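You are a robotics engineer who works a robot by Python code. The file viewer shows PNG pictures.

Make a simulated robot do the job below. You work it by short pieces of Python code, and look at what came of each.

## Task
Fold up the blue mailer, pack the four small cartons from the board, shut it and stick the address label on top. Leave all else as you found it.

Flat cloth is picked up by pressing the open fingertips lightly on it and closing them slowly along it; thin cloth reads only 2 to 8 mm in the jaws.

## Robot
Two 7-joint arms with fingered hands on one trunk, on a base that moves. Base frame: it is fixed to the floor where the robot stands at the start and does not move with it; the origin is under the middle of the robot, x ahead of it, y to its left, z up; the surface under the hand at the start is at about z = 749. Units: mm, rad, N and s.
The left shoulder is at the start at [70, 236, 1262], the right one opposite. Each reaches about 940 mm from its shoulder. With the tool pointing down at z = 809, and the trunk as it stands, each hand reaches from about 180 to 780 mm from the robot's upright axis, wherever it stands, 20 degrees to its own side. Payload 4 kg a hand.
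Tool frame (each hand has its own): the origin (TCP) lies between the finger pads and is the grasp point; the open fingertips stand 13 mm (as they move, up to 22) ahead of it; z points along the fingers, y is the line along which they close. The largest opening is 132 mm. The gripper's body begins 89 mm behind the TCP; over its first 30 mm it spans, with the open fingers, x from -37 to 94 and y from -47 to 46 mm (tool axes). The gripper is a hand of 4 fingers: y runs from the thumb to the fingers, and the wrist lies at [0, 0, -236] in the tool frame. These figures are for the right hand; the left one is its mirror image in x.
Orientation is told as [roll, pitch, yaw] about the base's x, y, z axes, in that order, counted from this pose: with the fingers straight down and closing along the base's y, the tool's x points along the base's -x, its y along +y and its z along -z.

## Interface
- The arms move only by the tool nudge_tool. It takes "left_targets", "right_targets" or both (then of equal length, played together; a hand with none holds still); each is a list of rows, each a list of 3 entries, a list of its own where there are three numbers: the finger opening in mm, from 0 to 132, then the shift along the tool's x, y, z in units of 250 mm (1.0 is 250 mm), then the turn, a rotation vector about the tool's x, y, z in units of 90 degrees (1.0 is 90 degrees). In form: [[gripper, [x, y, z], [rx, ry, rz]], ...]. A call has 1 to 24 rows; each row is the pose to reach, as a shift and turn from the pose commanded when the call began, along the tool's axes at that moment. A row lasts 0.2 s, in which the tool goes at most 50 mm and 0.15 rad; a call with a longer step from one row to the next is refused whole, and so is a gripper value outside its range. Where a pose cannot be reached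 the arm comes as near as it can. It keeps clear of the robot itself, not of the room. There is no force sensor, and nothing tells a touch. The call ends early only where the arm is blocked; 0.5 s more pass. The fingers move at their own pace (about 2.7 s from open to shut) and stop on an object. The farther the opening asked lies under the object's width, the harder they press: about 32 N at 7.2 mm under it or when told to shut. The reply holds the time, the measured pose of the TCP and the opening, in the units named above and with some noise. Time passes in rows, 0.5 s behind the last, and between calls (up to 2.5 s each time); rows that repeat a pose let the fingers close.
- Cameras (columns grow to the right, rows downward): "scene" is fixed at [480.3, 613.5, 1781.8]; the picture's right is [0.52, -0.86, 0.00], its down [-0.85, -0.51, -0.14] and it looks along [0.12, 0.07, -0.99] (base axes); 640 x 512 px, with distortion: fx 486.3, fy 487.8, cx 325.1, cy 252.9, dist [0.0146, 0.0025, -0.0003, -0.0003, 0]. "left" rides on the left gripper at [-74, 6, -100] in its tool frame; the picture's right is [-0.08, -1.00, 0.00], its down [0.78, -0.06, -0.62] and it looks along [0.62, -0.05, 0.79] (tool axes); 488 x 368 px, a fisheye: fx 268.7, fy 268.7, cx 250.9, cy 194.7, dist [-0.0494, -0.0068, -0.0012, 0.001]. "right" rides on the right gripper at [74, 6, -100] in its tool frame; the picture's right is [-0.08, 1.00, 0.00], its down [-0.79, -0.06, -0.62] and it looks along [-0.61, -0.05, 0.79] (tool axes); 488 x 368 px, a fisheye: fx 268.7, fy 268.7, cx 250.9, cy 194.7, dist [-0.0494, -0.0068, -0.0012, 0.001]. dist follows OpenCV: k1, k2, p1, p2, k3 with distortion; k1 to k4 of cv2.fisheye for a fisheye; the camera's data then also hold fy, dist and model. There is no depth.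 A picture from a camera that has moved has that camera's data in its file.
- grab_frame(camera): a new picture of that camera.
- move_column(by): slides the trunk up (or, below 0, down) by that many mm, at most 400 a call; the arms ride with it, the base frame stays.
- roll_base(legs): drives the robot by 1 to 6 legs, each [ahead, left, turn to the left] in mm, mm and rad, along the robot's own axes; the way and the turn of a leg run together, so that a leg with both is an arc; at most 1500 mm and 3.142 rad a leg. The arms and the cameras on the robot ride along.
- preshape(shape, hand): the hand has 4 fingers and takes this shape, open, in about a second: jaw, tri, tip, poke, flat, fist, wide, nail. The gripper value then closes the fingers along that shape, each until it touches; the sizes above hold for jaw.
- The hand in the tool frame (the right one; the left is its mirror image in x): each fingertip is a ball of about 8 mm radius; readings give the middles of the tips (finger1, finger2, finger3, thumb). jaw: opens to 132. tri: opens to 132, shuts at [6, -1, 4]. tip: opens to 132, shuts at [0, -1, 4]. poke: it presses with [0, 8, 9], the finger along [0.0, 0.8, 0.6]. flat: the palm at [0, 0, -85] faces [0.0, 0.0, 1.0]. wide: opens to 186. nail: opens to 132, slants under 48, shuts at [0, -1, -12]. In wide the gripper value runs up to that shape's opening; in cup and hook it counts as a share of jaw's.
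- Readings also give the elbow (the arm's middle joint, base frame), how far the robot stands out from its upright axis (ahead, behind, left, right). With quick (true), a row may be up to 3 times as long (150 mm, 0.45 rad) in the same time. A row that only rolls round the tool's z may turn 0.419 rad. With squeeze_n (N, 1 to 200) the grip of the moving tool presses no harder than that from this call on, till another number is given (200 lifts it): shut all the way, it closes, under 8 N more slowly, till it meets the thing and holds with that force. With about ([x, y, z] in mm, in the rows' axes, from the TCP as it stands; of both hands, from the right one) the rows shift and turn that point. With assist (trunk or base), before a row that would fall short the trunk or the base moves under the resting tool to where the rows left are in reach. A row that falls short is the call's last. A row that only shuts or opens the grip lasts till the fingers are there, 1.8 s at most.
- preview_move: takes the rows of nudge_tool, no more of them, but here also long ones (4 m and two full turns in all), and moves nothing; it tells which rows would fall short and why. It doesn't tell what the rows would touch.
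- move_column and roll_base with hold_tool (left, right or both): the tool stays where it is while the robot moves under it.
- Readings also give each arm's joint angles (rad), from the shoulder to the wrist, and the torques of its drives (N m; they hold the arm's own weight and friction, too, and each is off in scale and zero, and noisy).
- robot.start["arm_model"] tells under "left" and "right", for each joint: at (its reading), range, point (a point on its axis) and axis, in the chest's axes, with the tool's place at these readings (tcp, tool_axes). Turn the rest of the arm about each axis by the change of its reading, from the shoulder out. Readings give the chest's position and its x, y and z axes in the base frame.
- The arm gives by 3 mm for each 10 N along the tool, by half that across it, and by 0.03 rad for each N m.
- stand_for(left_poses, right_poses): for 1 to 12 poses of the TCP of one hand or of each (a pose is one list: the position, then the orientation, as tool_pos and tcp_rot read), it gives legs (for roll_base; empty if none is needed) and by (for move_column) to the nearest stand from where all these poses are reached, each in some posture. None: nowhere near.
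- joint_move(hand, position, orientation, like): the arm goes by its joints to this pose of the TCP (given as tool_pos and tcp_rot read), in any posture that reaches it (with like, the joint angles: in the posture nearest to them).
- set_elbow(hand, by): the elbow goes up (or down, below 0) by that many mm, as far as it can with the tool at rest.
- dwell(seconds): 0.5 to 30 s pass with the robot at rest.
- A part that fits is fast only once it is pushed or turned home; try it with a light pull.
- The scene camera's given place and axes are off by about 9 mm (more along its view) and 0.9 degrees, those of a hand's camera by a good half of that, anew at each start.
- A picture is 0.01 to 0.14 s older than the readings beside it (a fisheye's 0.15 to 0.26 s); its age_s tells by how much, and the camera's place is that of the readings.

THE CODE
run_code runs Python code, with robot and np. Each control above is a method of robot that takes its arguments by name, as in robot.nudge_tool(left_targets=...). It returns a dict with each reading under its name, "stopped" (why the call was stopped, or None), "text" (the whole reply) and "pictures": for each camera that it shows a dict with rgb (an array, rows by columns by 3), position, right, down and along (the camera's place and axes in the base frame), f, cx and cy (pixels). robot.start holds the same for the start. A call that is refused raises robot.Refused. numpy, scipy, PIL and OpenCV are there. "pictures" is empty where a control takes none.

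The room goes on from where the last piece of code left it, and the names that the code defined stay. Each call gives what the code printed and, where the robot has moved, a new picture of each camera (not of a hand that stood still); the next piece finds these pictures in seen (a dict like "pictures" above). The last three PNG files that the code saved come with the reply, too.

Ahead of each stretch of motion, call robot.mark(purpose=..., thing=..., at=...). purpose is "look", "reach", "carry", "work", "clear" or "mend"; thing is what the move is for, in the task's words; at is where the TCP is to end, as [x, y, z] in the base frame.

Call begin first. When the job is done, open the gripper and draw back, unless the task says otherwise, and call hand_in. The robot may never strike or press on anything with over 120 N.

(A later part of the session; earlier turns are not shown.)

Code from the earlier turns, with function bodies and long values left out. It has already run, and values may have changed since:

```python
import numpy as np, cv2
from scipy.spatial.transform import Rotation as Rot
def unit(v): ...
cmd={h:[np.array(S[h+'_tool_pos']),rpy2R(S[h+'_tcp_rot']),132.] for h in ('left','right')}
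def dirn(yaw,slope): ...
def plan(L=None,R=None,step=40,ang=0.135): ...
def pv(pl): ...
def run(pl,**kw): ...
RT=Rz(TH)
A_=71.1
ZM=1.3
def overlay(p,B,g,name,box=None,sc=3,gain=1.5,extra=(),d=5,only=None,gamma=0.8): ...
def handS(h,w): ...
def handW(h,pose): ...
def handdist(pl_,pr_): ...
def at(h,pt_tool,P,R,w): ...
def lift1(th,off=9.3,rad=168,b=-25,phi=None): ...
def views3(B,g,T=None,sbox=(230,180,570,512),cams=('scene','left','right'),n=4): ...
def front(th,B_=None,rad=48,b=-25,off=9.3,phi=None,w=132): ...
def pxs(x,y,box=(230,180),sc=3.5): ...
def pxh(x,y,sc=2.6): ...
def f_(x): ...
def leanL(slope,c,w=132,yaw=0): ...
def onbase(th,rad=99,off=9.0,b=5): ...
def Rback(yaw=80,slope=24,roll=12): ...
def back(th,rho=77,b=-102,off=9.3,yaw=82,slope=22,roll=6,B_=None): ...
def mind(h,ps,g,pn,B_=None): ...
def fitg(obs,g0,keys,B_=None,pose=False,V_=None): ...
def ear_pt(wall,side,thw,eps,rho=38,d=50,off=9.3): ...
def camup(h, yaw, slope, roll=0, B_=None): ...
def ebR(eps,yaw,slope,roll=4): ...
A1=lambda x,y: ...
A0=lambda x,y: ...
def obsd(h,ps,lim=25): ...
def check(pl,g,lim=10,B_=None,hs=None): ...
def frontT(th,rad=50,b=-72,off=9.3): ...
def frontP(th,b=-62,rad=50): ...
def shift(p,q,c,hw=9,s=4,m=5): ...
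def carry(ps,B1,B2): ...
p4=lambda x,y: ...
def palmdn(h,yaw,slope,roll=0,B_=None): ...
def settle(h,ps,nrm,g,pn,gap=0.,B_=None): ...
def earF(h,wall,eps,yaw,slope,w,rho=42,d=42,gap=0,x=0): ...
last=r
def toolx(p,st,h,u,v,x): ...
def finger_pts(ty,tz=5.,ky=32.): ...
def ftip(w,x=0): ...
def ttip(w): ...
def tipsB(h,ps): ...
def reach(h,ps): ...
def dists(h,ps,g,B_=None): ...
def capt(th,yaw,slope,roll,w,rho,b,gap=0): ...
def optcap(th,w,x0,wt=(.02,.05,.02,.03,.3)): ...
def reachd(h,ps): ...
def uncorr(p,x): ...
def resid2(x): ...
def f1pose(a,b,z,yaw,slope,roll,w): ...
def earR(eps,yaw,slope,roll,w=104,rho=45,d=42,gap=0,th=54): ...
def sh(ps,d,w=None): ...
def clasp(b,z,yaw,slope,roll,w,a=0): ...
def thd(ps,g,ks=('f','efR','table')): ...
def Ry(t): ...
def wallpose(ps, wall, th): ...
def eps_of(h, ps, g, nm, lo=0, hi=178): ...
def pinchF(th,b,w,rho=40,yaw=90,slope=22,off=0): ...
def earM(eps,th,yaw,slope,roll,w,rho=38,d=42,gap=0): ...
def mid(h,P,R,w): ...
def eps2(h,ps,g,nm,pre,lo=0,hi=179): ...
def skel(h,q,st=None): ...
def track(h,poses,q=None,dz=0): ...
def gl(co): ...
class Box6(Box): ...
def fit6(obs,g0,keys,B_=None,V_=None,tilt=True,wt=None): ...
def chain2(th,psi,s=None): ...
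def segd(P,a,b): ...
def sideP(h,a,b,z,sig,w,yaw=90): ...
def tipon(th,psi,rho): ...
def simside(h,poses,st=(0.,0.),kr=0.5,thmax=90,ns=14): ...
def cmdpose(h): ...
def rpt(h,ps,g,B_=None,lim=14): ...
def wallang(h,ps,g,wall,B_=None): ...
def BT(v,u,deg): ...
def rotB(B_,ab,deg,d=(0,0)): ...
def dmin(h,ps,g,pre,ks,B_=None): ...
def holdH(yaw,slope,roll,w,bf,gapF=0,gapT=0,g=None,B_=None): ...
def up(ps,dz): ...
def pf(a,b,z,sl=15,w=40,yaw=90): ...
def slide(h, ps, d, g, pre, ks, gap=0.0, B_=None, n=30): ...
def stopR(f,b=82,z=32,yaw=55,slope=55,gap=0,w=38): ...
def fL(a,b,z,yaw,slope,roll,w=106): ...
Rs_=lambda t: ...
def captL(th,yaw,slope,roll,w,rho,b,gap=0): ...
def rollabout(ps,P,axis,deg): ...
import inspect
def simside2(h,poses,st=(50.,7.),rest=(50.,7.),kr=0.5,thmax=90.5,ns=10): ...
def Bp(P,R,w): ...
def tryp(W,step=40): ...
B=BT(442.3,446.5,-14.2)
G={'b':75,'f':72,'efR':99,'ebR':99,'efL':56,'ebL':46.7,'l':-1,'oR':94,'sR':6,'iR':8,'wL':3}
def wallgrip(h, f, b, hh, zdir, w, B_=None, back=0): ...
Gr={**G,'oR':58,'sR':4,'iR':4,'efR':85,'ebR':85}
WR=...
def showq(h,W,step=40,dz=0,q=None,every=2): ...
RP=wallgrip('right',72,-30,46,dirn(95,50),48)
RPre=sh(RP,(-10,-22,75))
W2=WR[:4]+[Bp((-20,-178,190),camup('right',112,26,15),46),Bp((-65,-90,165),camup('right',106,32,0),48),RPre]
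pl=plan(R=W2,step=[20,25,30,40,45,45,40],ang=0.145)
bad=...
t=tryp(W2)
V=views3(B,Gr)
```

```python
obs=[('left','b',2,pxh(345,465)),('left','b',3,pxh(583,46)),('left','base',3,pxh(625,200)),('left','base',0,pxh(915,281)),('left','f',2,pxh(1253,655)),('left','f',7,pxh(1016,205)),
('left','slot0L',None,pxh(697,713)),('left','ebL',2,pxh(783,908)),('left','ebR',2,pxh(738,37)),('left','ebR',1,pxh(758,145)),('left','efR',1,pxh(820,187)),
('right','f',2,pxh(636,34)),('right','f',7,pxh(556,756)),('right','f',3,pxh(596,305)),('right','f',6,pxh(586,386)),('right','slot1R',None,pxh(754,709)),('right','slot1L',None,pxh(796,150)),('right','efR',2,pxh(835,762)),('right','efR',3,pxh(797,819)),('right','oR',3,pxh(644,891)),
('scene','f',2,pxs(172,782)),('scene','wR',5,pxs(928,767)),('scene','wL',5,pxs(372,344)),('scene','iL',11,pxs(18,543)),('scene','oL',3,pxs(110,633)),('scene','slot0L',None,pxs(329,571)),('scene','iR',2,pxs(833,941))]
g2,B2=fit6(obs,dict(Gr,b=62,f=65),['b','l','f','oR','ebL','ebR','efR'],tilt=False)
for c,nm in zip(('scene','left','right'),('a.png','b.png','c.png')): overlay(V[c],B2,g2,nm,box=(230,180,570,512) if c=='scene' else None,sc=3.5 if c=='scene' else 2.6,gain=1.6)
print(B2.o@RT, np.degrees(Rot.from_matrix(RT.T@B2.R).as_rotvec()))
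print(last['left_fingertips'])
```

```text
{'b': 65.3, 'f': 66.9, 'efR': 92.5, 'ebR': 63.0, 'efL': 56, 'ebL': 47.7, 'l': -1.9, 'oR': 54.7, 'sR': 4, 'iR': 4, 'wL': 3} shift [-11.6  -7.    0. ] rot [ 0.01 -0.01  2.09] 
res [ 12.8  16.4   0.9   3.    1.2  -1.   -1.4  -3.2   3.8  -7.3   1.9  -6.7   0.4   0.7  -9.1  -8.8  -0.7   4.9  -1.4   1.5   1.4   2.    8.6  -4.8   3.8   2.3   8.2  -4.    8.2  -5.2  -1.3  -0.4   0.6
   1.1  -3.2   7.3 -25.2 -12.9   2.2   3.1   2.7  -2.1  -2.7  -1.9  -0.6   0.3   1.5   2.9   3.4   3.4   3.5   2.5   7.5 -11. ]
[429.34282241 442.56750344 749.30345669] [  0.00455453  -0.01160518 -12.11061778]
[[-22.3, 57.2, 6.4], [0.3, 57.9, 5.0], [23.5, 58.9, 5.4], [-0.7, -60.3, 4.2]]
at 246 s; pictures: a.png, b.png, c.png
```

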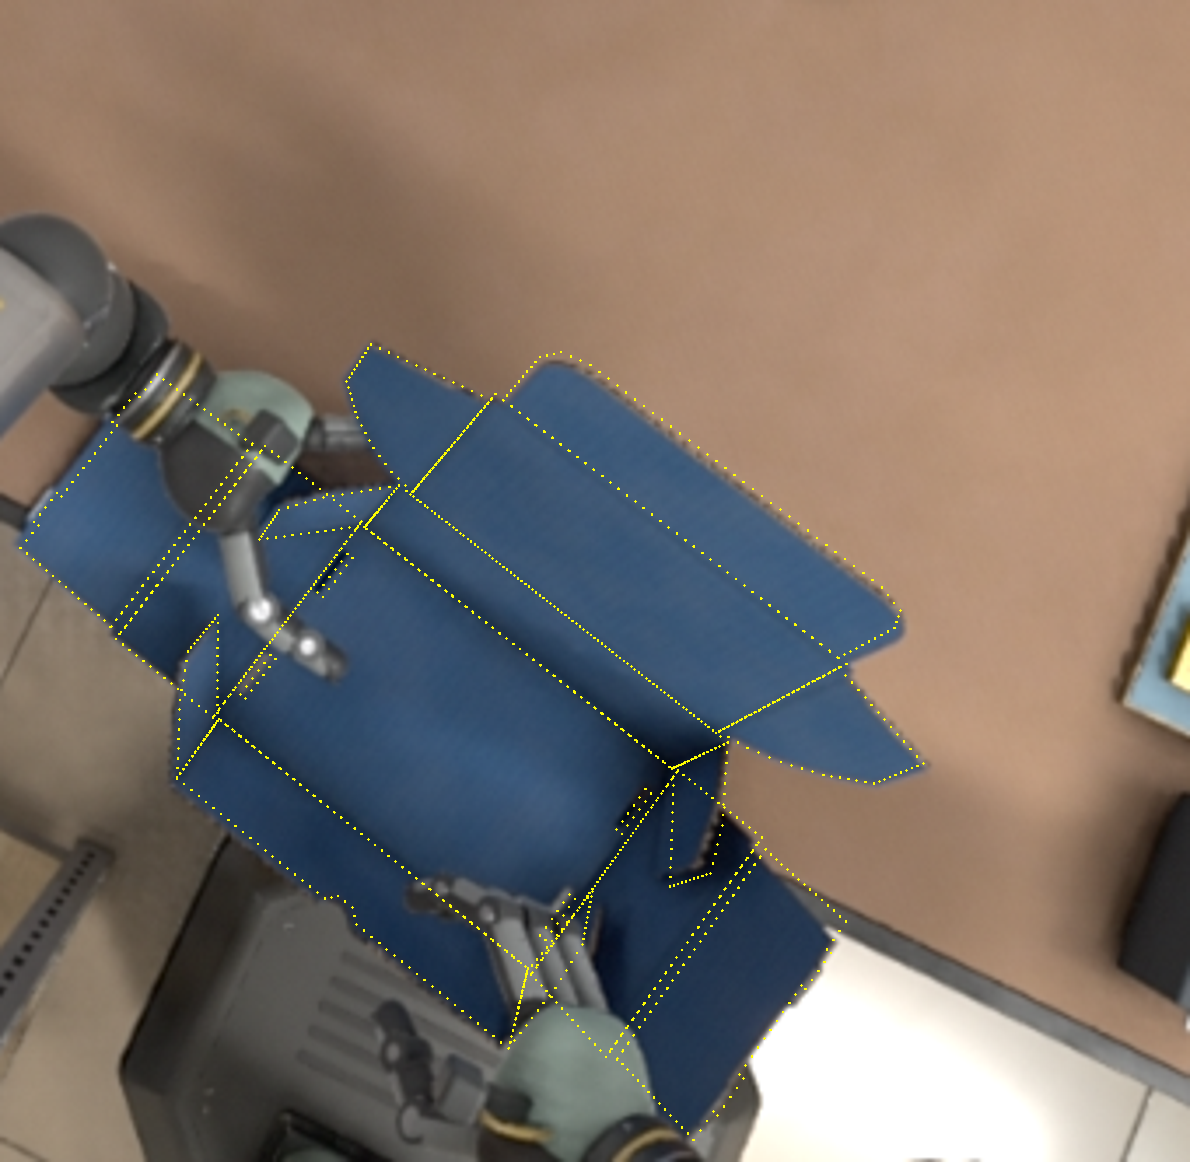

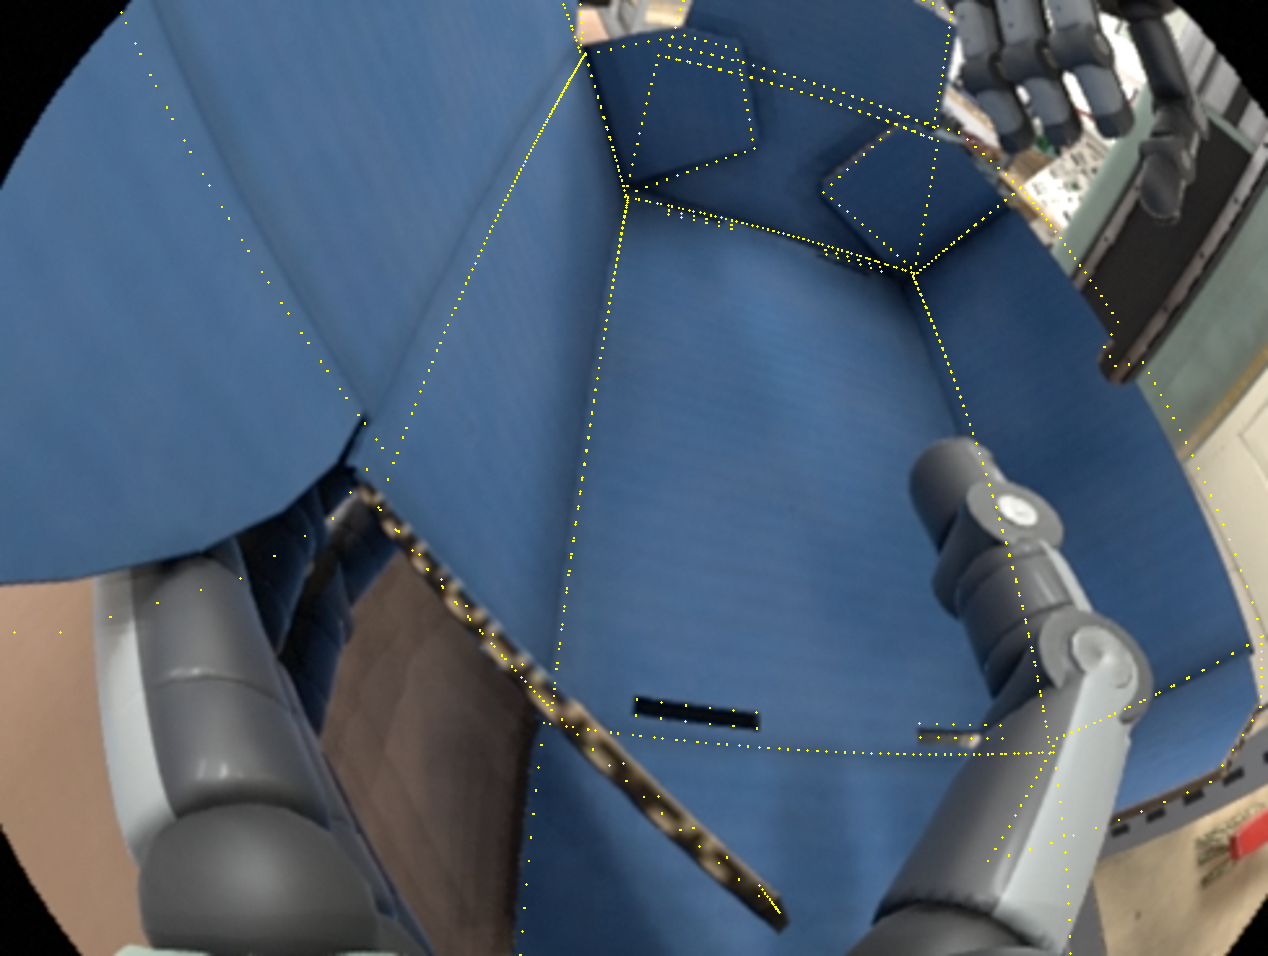

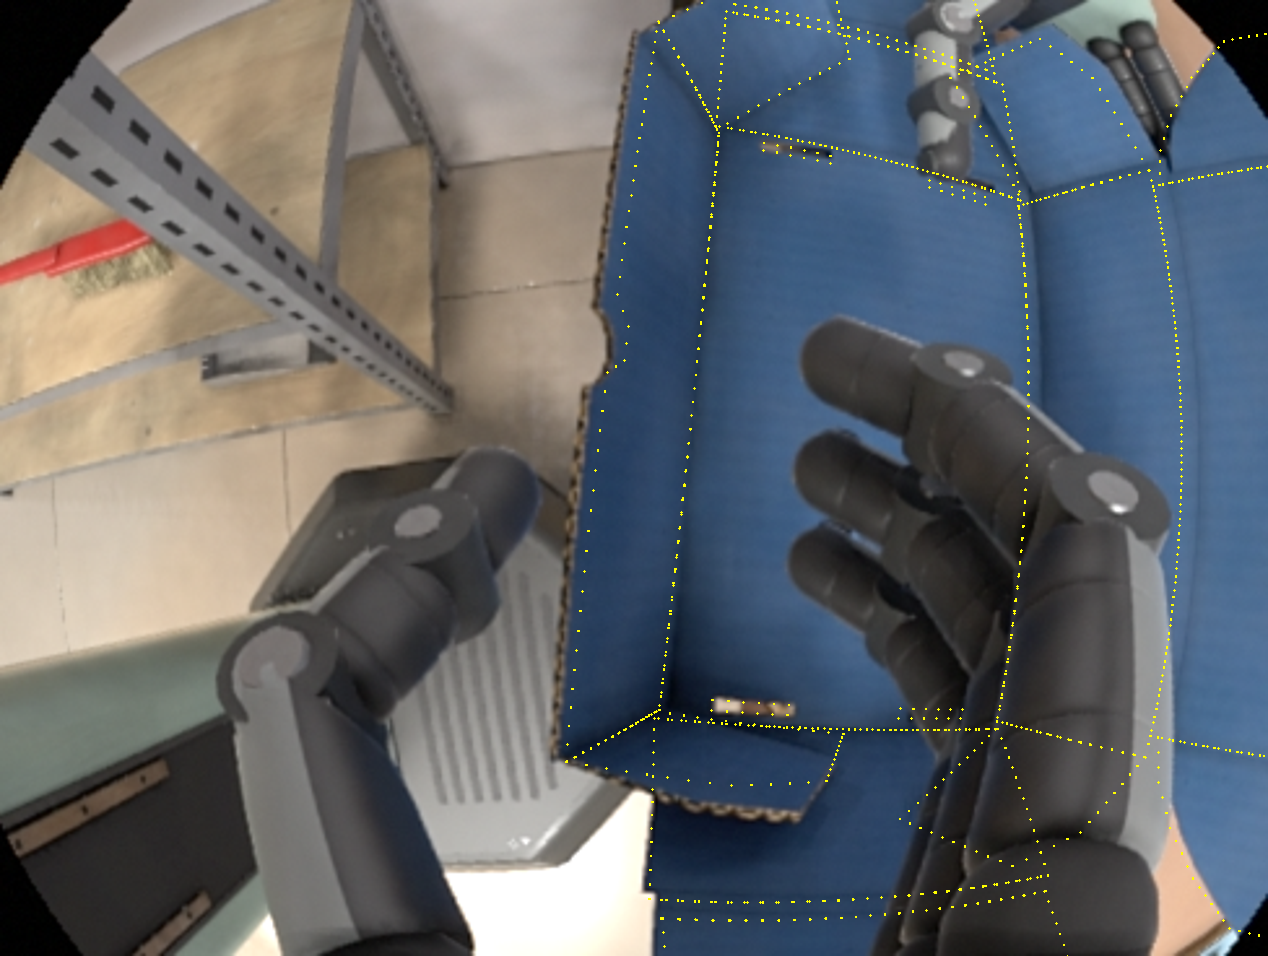

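```python
obs2=[('right','efR',o[2]-1,o[3]) if (o[0]=='right' and o[1]=='efR') else o for o in obs]
g2,B2=fit6(obs2,dict(Gr,b=62,f=65),['b','l','f','oR','ebL','ebR','efR'],tilt=True)
for c,nm in zip(('scene','left','right'),('a.png','b.png','c.png')): overlay(V[c],B2,g2,nm,box=(230,180,570,512) if c=='scene' else None,sc=3.5 if c=='scene' else 2.6,gain=1.6)
print(B2.o@RT, np.degrees(Rot.from_matrix(RT.T@B2.R).as_rotvec()))
```

```text
{'b': 58.9, 'f': 66.3, 'efR': 81.4, 'ebR': 69.0, 'efL': 56, 'ebL': 45.6, 'l': 0.6, 'oR': 54.9, 'sR': 4, 'iR': 4, 'wL': 3} shift [-9.6 -4.4  1.9] rot [ 1.33 -5.67  2.53] 
res [ 4.1  0.5 -1.6 -2.  -0.1 -4.9 -5.6  1.4  1.1 -2.1  0.7  1.5  2.7  0.3 -2.4 -2.4  0.4  0.5  0.5 -1.6  0.1 -0.6  1.4 -1.4 -0.5 -3.6  1.3 -1.3  1.6 -3.5  1.3 -3.5  1.8 -0.5 -0.3  0.4 -1.2 -1.  -1.
 -3.1 -0.7  1.6  0.2 -1.8 -1.9  0.8 -0.1  1.9  2.5  1.6  1.9  0.6  2.  -1.4]
[431.90759679 444.58226085 751.17582088] [  0.62163732  -5.80089928 -11.65714095]
at 246 s; pictures: a.png, b.png, c.png
```

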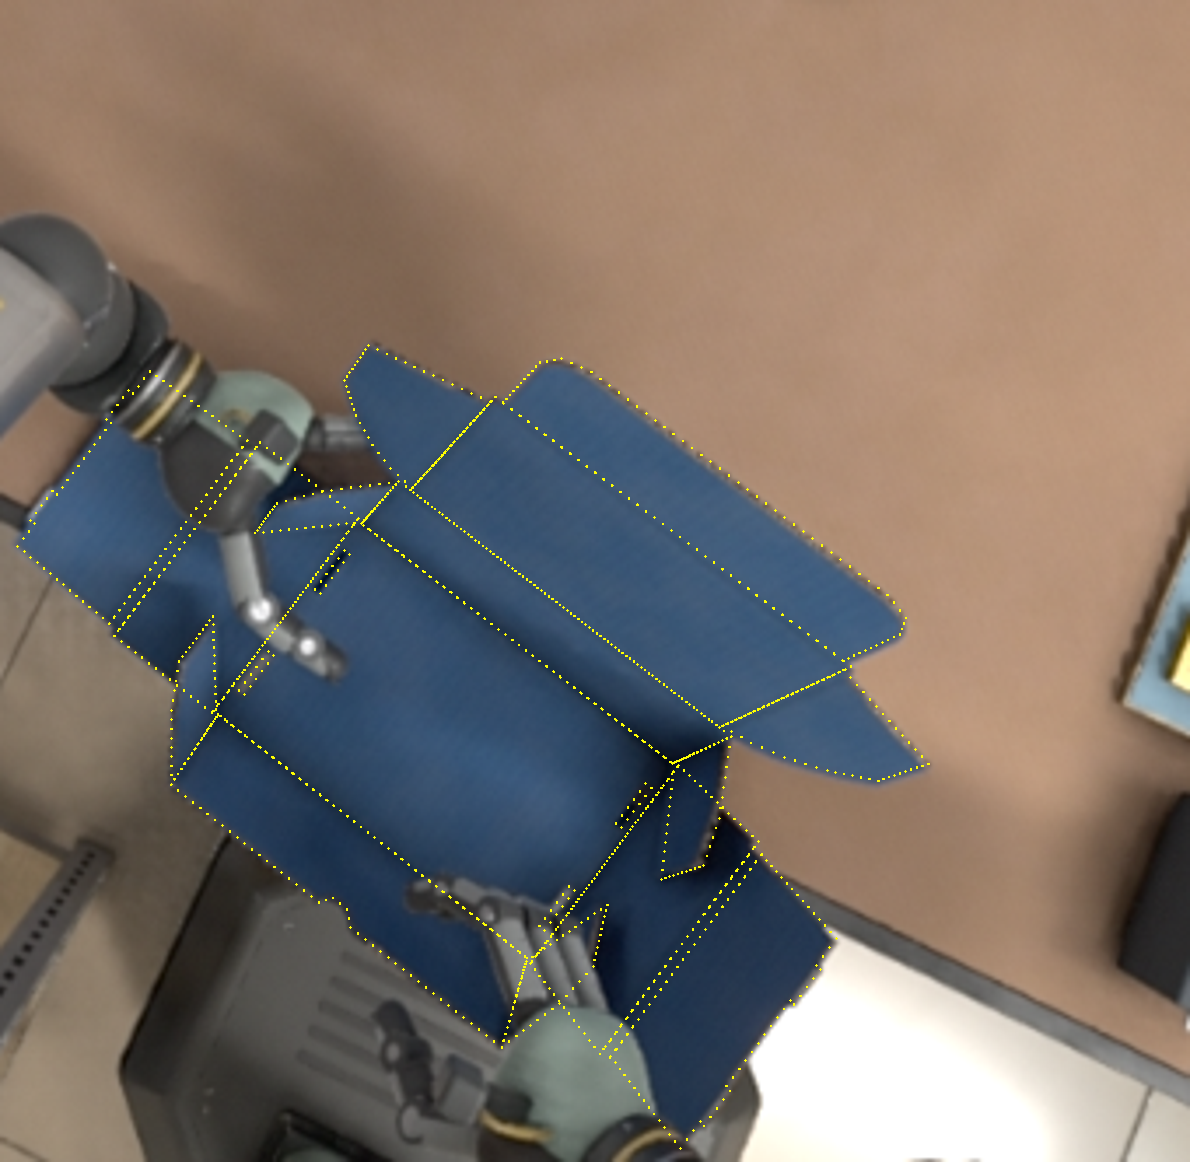

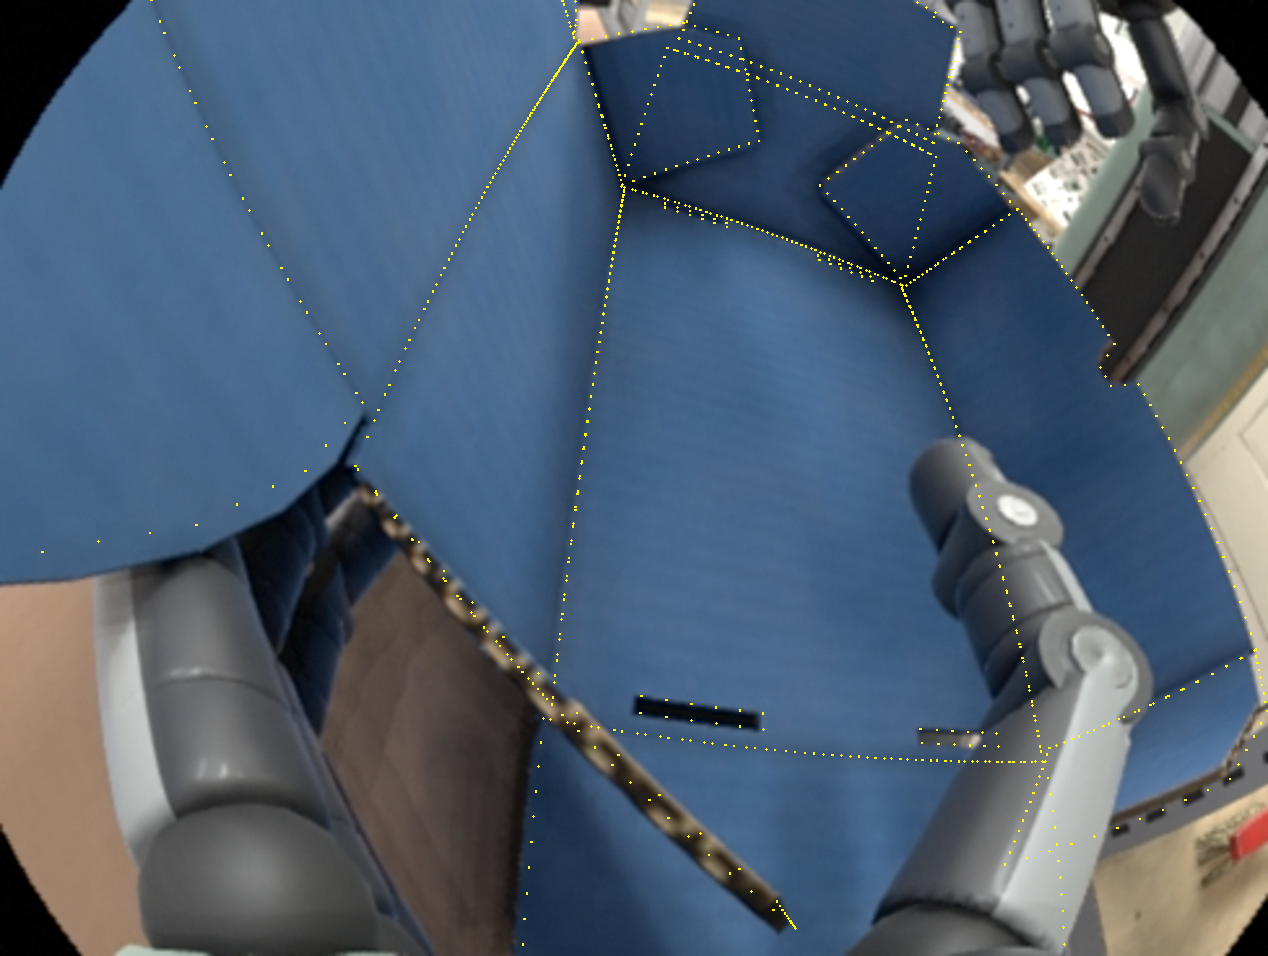

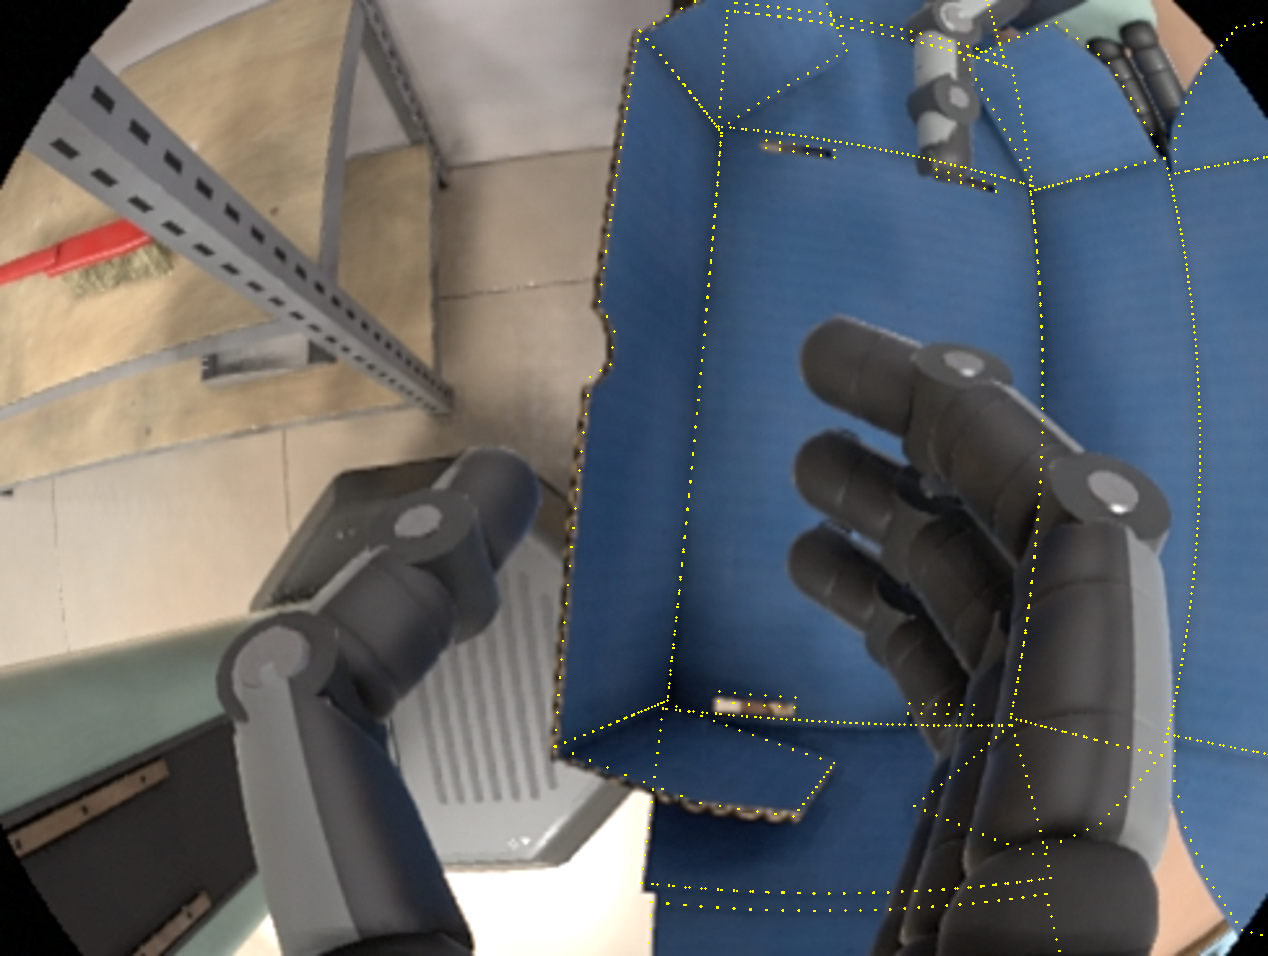

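```python
Bt,Gt=B2,dict(g2)
B=BT(431.7,444.5,-11.7); G=dict(g2,b=57.5,f=66.5)
RP=wallgrip('right',66.5,-28,48,dirn(88,50),48)
print((B.R.T@RP[1]).round(2))
WR=[sh(RP,(-12,-9,36)),RP]
print(tryp(WR))
L0=tuple(cmd['left'])
def yawL(ps,deg,P=None):
    return rollabout(ps,B.inv(ps[0]) if P is None else P,(0,0,1),deg)
WL=[sh(L0,(18,6,-3),104),yawL(sh(L0,(16,55,-3),104),6),yawL(sh(L0,(8,112,0),100),20)]
pl=plan(L=WL,R=[WR[0],RP,RP],step=[12,18,25]); print(len(pl['left']))
for a_,b_ in zip(pl['left'],pl['right']): print(B.inv(a_[0]).round(),rpt('left',a_,G,lim=14),reach('left',a_)[0],'| R',rpt('right',b_,G,lim=16),'|',rpt('right',b_,Gt,Bt,lim=16))
pv(pl)
```

```text
[[-0.27  0.96  0.02]
 [ 0.74  0.19  0.64]
 [ 0.61  0.19 -0.77]]
(3, 'every row is in reach')
10
[63. 89. 57.] f1/wL:-11 f1/l:-4 f2/b:3 f2/ebL:3 645 | R  | 
[68. 91. 56.] f1/wL:-11 f1/l:0 f2/b:8 f2/ebL:8 649 | R  | 
[72. 92. 55.] f1/wL:-9 f1/l:5 palm/ebL:12 f2/b:13 653 | R  | 
[77. 94. 55.] f1/wL:-5 f1/l:9 th/ebL:10 656 | R  | 
[ 76. 110.  55.] f1/wL:2 f1/l:12 661 | R  | thtip/f:14
[ 75. 126.  55.] f1/wL:8 666 | R  | thtip/f:12
[ 75. 143.  55.] f1/wL:13 671 | R  | th/f:12
[ 72. 162.  56.]  669 | R  | th/f:12
[ 69. 181.  57.]  667 | R  | th/f:12
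[ 67. 200.  58.]  665 | R  | th/f:12
10 rows; every row is in reach
left fingertips at the last pose, as now bent (base frame): [[541.0, 676.0, 819.0], [536.0, 682.0, 798.0], [531.0, 687.0, 776.0], [423.0, 653.0, 814.0]]
right fingertips at the last pose, as now bent (base frame): [[325.0, 485.0, 814.0], [328.0, 468.0, 800.0], [333.0, 450.0, 786.0], [265.0, 462.0, 789.0]]
at 246 s; pictures: scene
```

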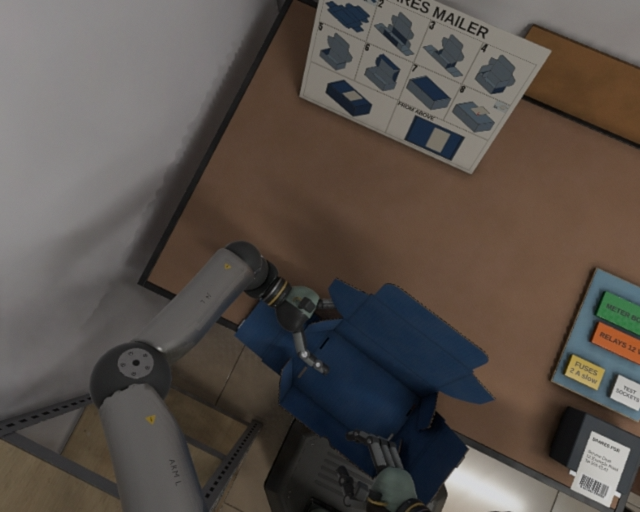

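```python
WL=[sh(L0,(20,8,-8),104),yawL(sh(L0,(17,55,-6),104),6),yawL(sh(L0,(8,112,0),100),20)]
pl=plan(L=WL,R=[RP,RP,RP],step=[20,18,25]); print(len(pl['left']))
rows=[(rpt('right',b_,Gt,Bt,lim=8),rpt('right',b_,G,lim=8)) for b_ in pl['right']]; assert not any(a or b for a,b in rows),rows
robot.mark(purpose='mend',thing='front wall of the mailer',at=RP[0].round().tolist())
run(pl)
V=views3(B,G)
```

```text
10
Traceback (most recent call last):
  File "code205", line 4, in <module>
    rows=[(rpt('right',b_,Gt,Bt,lim=8),rpt('right',b_,G,lim=8)) for b_ in pl['right']]; assert not any(a or b for a,b in rows),rows
                                                                                               ^^^^^^^^^^^^^^^^^^^^^^^^^^^^^^^
AssertionError: [('', ''), ('', ''), ('thtip/f:5', ''), ('', ''), ('', ''), ('', ''), ('', ''), ('', ''), ('', ''), ('', '')]
at 246 s; pictures: none, as the robot has not moved
```

```python
pl=plan(L=WL,R=[WR[0],RP,RP],step=[20,18,25]); print(len(pl['left']))
rows=[(rpt('right',b_,Gt,Bt,lim=8),rpt('right',b_,G,lim=8)) for b_ in pl['right']]; assert not any(a or b for a,b in rows),rows
robot.mark(purpose='mend',thing='front wall of the mailer',at=RP[0].round().tolist())
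run(pl)
V=views3(B,G)
```

```text
9
t 248.7 stopped None
  >> left joints allow a turn about the tool's z of: [6.283, -1.92]
  >> right joints allow a turn about the tool's z of: [2.269, -6.283]
  left pos [479.5 671.1 806.5] err [ 0.7 -1.2 -0.5] rot err [-0.004  0.003 -0.005] w 98.8 elbow [ 232.  805. 1126.] q [ 0.78  1.07 -1.46  0.95 -0.9   1.35  1.68]
  right pos [296.8 462.4 798.6] err [-0.7  1.1  0.3] rot err [ 0.001  0.003 -0.006] w 47.1 elbow [387. -24. 997.] q [ 0.67  0.32 -1.69  2.08 -0.46 -0.96  2.35]
at 249 s; pictures: scene, right, left, a.png, b.png, c.png
```

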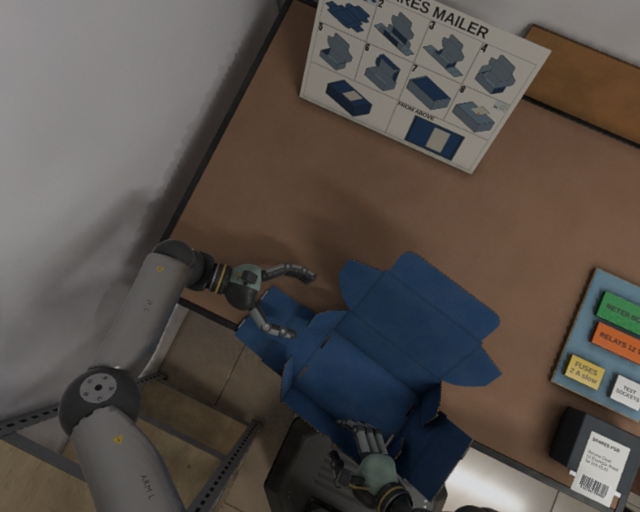

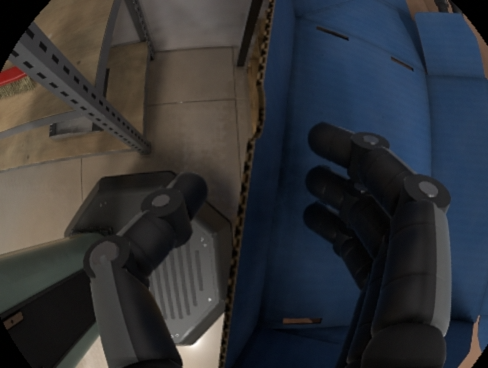

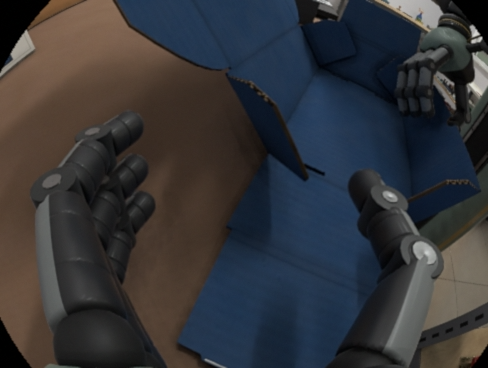

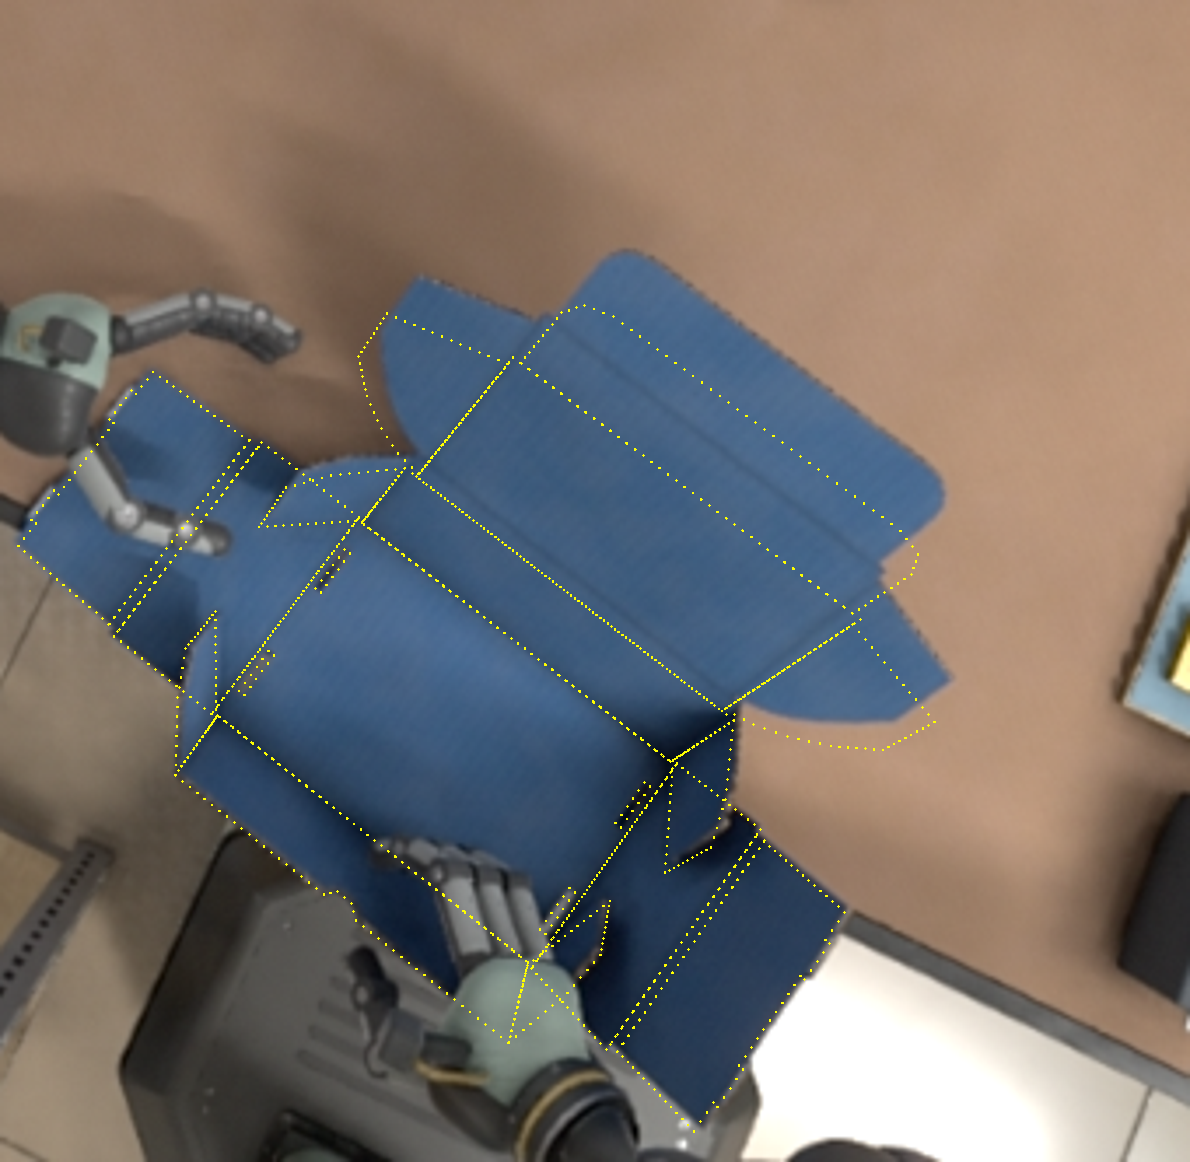

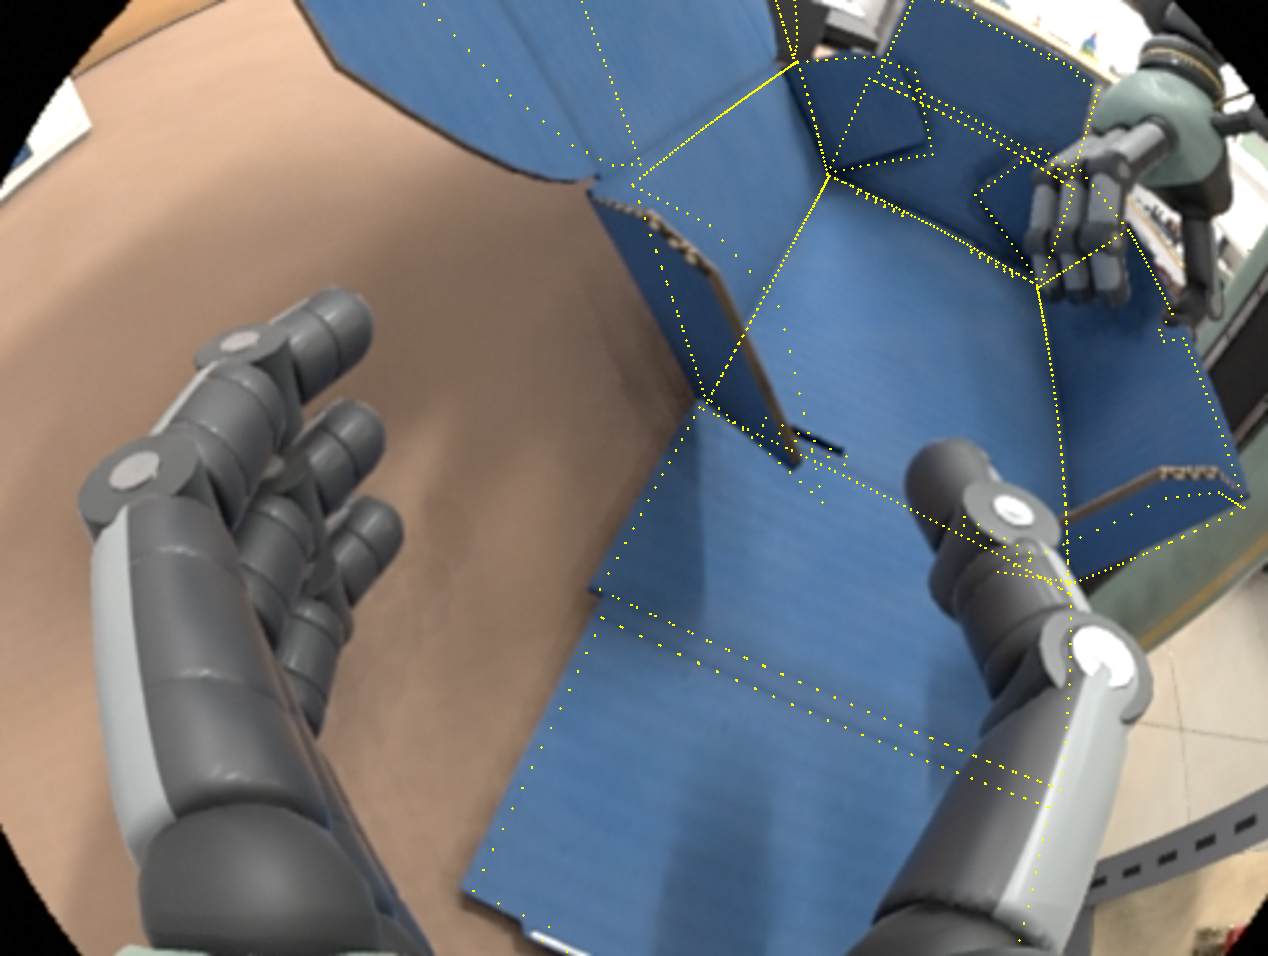

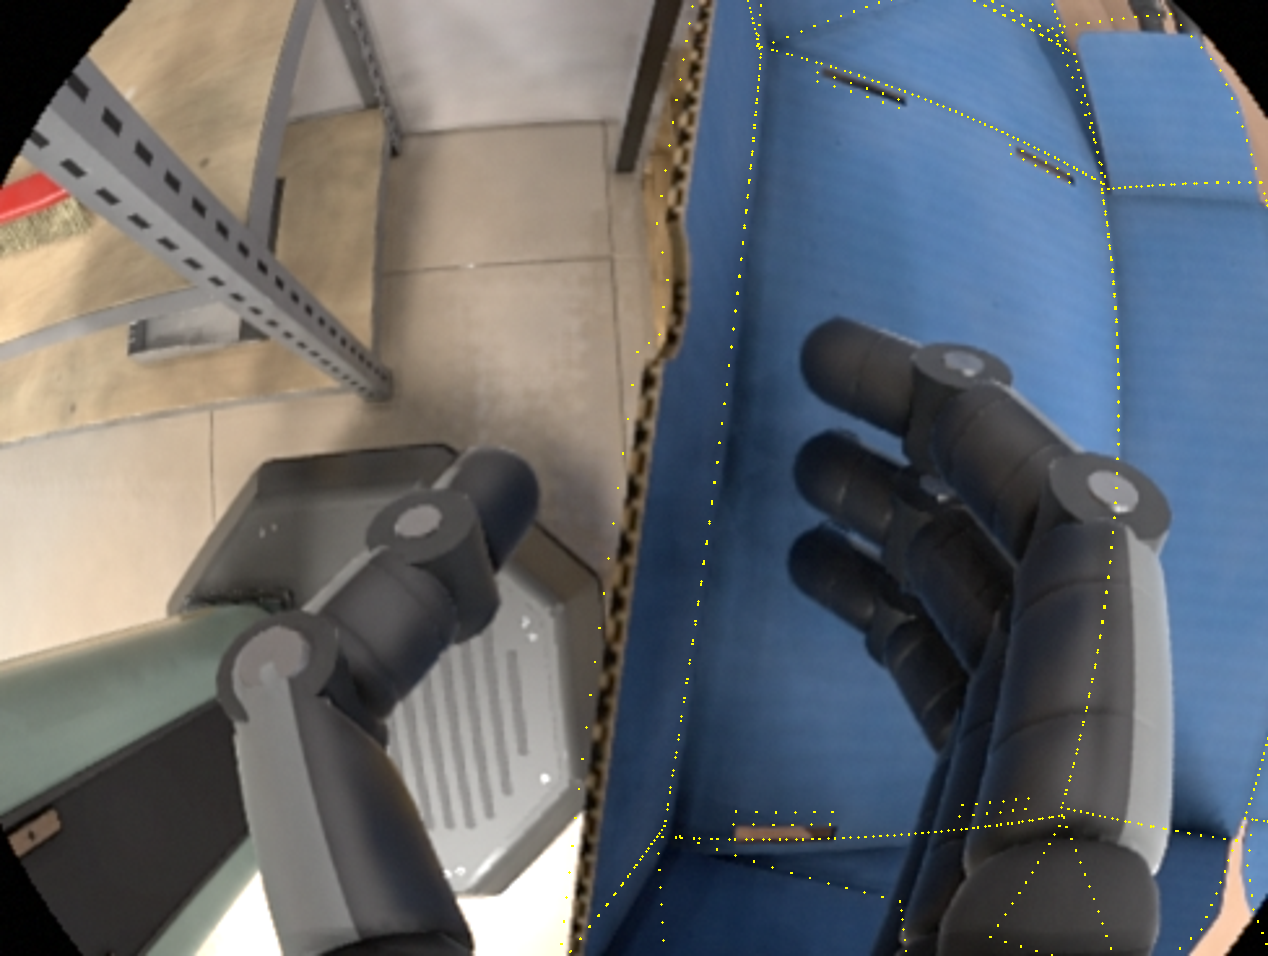

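```python
for w in (106,130,150,170,186):
    n,C,r_=handS('left',w); n=np.array(n)
    print(w,'f2',[tuple(c[1:].round().astype(int).tolist())+(round(float(r),0),) for c,r in zip(C[np.char.startswith(n,'f2')][::3],r_[np.char.startswith(n,'f2')][::3])],'\n   th',[tuple(c.round().astype(int).tolist())+(round(float(r),0),) for c,r in zip(C[np.char.startswith(n,'th')][::3],r_[np.char.startswith(n,'th')][::3])])
print({k:int((n==k).sum()) for k in set(n.tolist())})
```

```text
106 f2 [(32, -89, 11.0), (51, -60, 11.0), (59, -35, 10.0), (62, -13, 9.0), (61, 5, 8.0)] 
   th [(0, -32, -89, 11.0), (0, -51, -60, 11.0), (0, -59, -35, 10.0), (0, -62, -13, 9.0), (0, -63, 4, 8.0)]
130 f2 [(32, -89, 11.0), (51, -60, 11.0), (63, -35, 10.0), (70, -14, 9.0), (73, 5, 8.0)] 
   th [(0, -32, -89, 11.0), (0, -52, -61, 11.0), (0, -64, -36, 10.0), (0, -71, -14, 9.0), (0, -75, 3, 8.0)]
150 f2 [(32, -89, 11.0), (53, -62, 11.0), (68, -38, 10.0), (77, -17, 9.0), (83, 0, 8.0)] 
   th [(0, -32, -89, 11.0), (0, -53, -62, 11.0), (0, -68, -38, 10.0), (0, -79, -19, 9.0), (0, -85, -2, 8.0)]
170 f2 [(32, -89, 11.0), (55, -63, 11.0), (72, -41, 10.0), (84, -22, 9.0), (93, -7, 8.0)] 
   th [(0, -32, -89, 11.0), (0, -55, -63, 11.0), (0, -73, -42, 10.0), (0, -86, -24, 9.0), (0, -95, -10, 8.0)]
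186 f2 [(32, -89, 11.0), (56, -64, 11.0), (75, -44, 10.0), (90, -26, 9.0), (101, -13, 8.0)] 
   th [(0, -32, -89, 11.0), (0, -56, -64, 11.0), (0, -75, -44, 10.0), (0, -90, -27, 9.0), (0, -103, -14, 8.0)]
{'f3': 12, 'f3tip': 1, 'f2': 12, 'f1tip': 1, 'cam': 3, 'th': 12, 'wrist': 6, 'thtip': 1, 'f1': 12, 'palm': 24, 'f2tip': 1}
at 249 s; pictures: none, as the robot has not moved
```

```python
B3=BT(525,400,5)
GU={**G,'b':89,'f':90,'l':-2,'efL':56,'ebL':46,'wL':2}
def holdT(yaw,slope,roll,w,bf,gapF=0,gapT=0,g=None,B_=None):
    B_=B_ or B3; g=g or GU
    R=camup('left',yaw,slope,roll,B_); ps=at('left',ftip(w),B_.p(100,bf,90),R,w)
    for it in range(30):
        da=np.clip(dmin('left',ps,g,'f',['b'],B_)-gapF,-4,4); dz=np.clip(dmin('left',ps,g,'th',['f'],B_)-gapT,-4,4)
        ps=(ps[0]+B_.R@np.array([-da*.8,0,-dz*.7]),R,w)
        if max(abs(da),abs(dz))<0.15: break
    return ps
def info(ps,g=None,B_=None):
    B_=B_ or B3; g=g or GU; n,D=dists('left',ps,g,B_); Q=B_.inv(handW('left',ps)[1]); s=[]
    for pre,k in (('f1','b'),('f2','b'),('f3','b'),('th','f')):
        m=np.where(np.char.startswith(n,pre))[0]; i=m[D[k][m].argmin()]; s.append('%s%d %.1f %s'%(pre,i-m[0],D[k][i],Q[i].round().astype(int).tolist()))
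    s.append('thtip %s'%Q[n=='thtip'][0].round().astype(int).tolist())
    s.append(' '.join('%s:%.0f'%(k,D[k].min()) for k in ('l','wL','ebL','efL','table')))
    return ' | '.join(s)
for yaw,slope,roll,w,bf in ((100,15,-6,160,92),(105,15,-6,165,88),(105,15,-6,175,88),(110,15,-6,175,82),(105,20,-8,170,86),(105,25,-10,170,84),(100,22,-8,165,90),(100,22,-8,175,90)):
    ps=holdT(yaw,slope,roll,w,bf); print((yaw,slope,roll,w,bf),info(ps),reach('left',ps)[0])
```

```text
(100, 15, -6, 160, 92) f16 0.1 [80, 123, 39] | f27 1.4 [82, 122, 15] | f38 6.6 [84, 121, -9] | th11 4.3 [-81, 125, 26] | thtip [-84, 120, 25] | l:29 wL:26 ebL:0 efL:4 table:-10 647
(105, 15, -6, 165, 88) f16 0.1 [82, 119, 39] | f27 2.3 [84, 118, 15] | f37 6.7 [84, 124, -7] | th12 13.0 [-85, 133, 25] | thtip [-85, 133, 25] | l:29 wL:20 ebL:0 efL:13 table:-10 662
(105, 15, -6, 175, 88) f16 0.1 [83, 118, 39] | f26 2.7 [82, 124, 17] | f37 6.9 [84, 123, -8] | th11 18.2 [-86, 138, 27] | thtip [-90, 135, 26] | l:28 wL:21 ebL:0 efL:18 table:-10 660
(110, 15, -6, 175, 82) f15 0.1 [82, 120, 41] | f26 2.4 [84, 119, 17] | f36 6.8 [84, 125, -5] | th12 24.5 [-86, 145, 26] | thtip [-86, 145, 26] | l:27 wL:14 ebL:0 efL:18 table:-10 675
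(105, 20, -8, 170, 86) f15 0.1 [82, 120, 45] | f26 3.0 [84, 121, 20] | f37 6.6 [86, 122, -4] | th11 9.6 [-81, 131, 33] | thtip [-85, 128, 31] | l:24 wL:14 ebL:0 efL:10 table:-10 639
(105, 25, -10, 170, 84) f14 0.0 [82, 121, 64] | f25 4.0 [84, 124, 40] | f37 7.6 [89, 121, 12] | th11 2.0 [-78, 124, 51] | thtip [-82, 121, 49] | l:9 wL:5 ebL:0 efL:2 table:-8 609
(100, 22, -8, 165, 90) f16 -0.0 [83, 115, 80] | f27 1.8 [85, 117, 56] | f38 4.7 [86, 120, 31] | th10 0.0 [-77, 123, 71] | thtip [-85, 114, 68] | l:2 wL:-8 ebL:0 efL:0 table:14 593
(100, 22, -8, 175, 90) f15 0.0 [82, 120, 61] | f26 3.7 [85, 123, 37] | f37 7.5 [87, 125, 13] | th10 1.9 [-80, 123, 50] | thtip [-88, 116, 48] | l:11 wL:8 ebL:0 efL:2 table:-7 605
at 249 s; pictures: none, as the robot has not moved
```

```python
def holdT(yaw,slope,roll,w,bt,gapF=0,gapT=0,g=None,B_=None):
    B_=B_ or B3; g=g or GU
    R=camup('left',yaw,slope,roll,B_); ps=at('left',ttip(w),B_.p(-78,bt,90),R,w)
    for it in range(30):
        da=np.clip(dmin('left',ps,g,'f',['b'],B_)-gapF,-3,3) if it>2 or True else 0; dz=np.clip(dmin('left',ps,g,'th',['f'],B_)-gapT,-3,3)
        ps=(ps[0]+B_.R@np.array([-da*.8,0,-dz*.7]),R,w)
        if max(abs(da),abs(dz))<0.15: break
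    return ps
for yaw,slope,roll,w,bt in ((90,15,-6,160,92),(90,15,-6,168,88),(85,15,-6,160,82),(85,15,-6,168,80),(85,20,-8,166,78),(80,15,-6,160,70),(80,20,-8,166,68),(85,20,-8,174,68),(90,20,-9,176,75),(80,20,-9,174,55)):
    ps=holdT(yaw,slope,roll,w,bt); print((yaw,slope,roll,w,bt),info(ps),reach('left',ps)[0])
```

```text
(90, 15, -6, 160, 92) f17 10.8 [83, 116, 95] | f27 0.0 [81, 122, 73] | f38 1.7 [83, 121, 48] | th9 0.0 [-75, 107, 86] | thtip [-83, 92, 82] | l:3 wL:-10 ebL:0 efL:1 table:34 576
(90, 15, -6, 168, 88) f16 11.8 [82, 117, 96] | f26 0.0 [80, 123, 74] | f37 2.0 [82, 123, 50] | th8 0.1 [-73, 107, 87] | thtip [-84, 88, 83] | l:3 wL:-12 ebL:0 efL:2 table:33 574
(85, 15, -6, 160, 82) f18 9.5 [85, 114, 92] | f28 0.0 [82, 120, 70] | f39 1.0 [82, 121, 46] | th8 0.0 [-75, 103, 86] | thtip [-83, 82, 82] | l:3 wL:-9 ebL:0 efL:2 table:33 558
(85, 15, -6, 168, 80) f17 9.2 [82, 118, 93] | f27 0.1 [79, 123, 71] | f38 2.0 [82, 123, 47] | th7 0.0 [-72, 107, 87] | thtip [-87, 80, 82] | l:3 wL:-11 ebL:0 efL:2 table:32 557
(85, 20, -8, 166, 78) f17 4.8 [82, 117, 88] | f27 0.0 [78, 124, 67] | f39 1.9 [82, 122, 41] | th8 0.1 [-76, 98, 86] | thtip [-86, 78, 80] | l:2 wL:-10 ebL:-0 efL:3 table:26 540
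(80, 15, -6, 160, 70) f18 9.1 [84, 117, 92] | f28 0.0 [80, 122, 70] | f39 1.0 [80, 123, 46] | th9 0.0 [-76, 86, 85] | thtip [-81, 70, 82] | l:4 wL:-11 ebL:0 efL:5 table:33 540
(80, 20, -8, 166, 68) f18 3.7 [84, 116, 85] | f28 0.0 [79, 123, 63] | f310 1.9 [82, 122, 38] | th7 0.0 [-74, 96, 87] | thtip [-85, 68, 80] | l:3 wL:-11 ebL:-2 efL:4 table:25 522
(85, 20, -8, 174, 68) f15 10.6 [82, 117, 96] | f25 -0.0 [78, 125, 74] | f36 3.0 [80, 127, 50] | th10 0.0 [-75, 77, 85] | thtip [-81, 68, 83] | l:2 wL:-8 ebL:-0 efL:11 table:28 539
(90, 20, -9, 176, 75) f14 11.3 [83, 116, 96] | f24 -0.0 [79, 124, 75] | f35 2.8 [81, 126, 50] | th10 0.0 [-73, 84, 86] | thtip [-79, 75, 84] | l:2 wL:-10 ebL:-0 efL:12 table:25 558
(80, 20, -9, 174, 55) f15 8.6 [81, 119, 94] | f26 0.0 [82, 121, 69] | f37 2.6 [83, 123, 45] | th11 0.0 [-74, 60, 85] | thtip [-77, 55, 84] | l:3 wL:-10 ebL:-5 efL:7 table:25 522
at 249 s; pictures: none, as the robot has not moved
```

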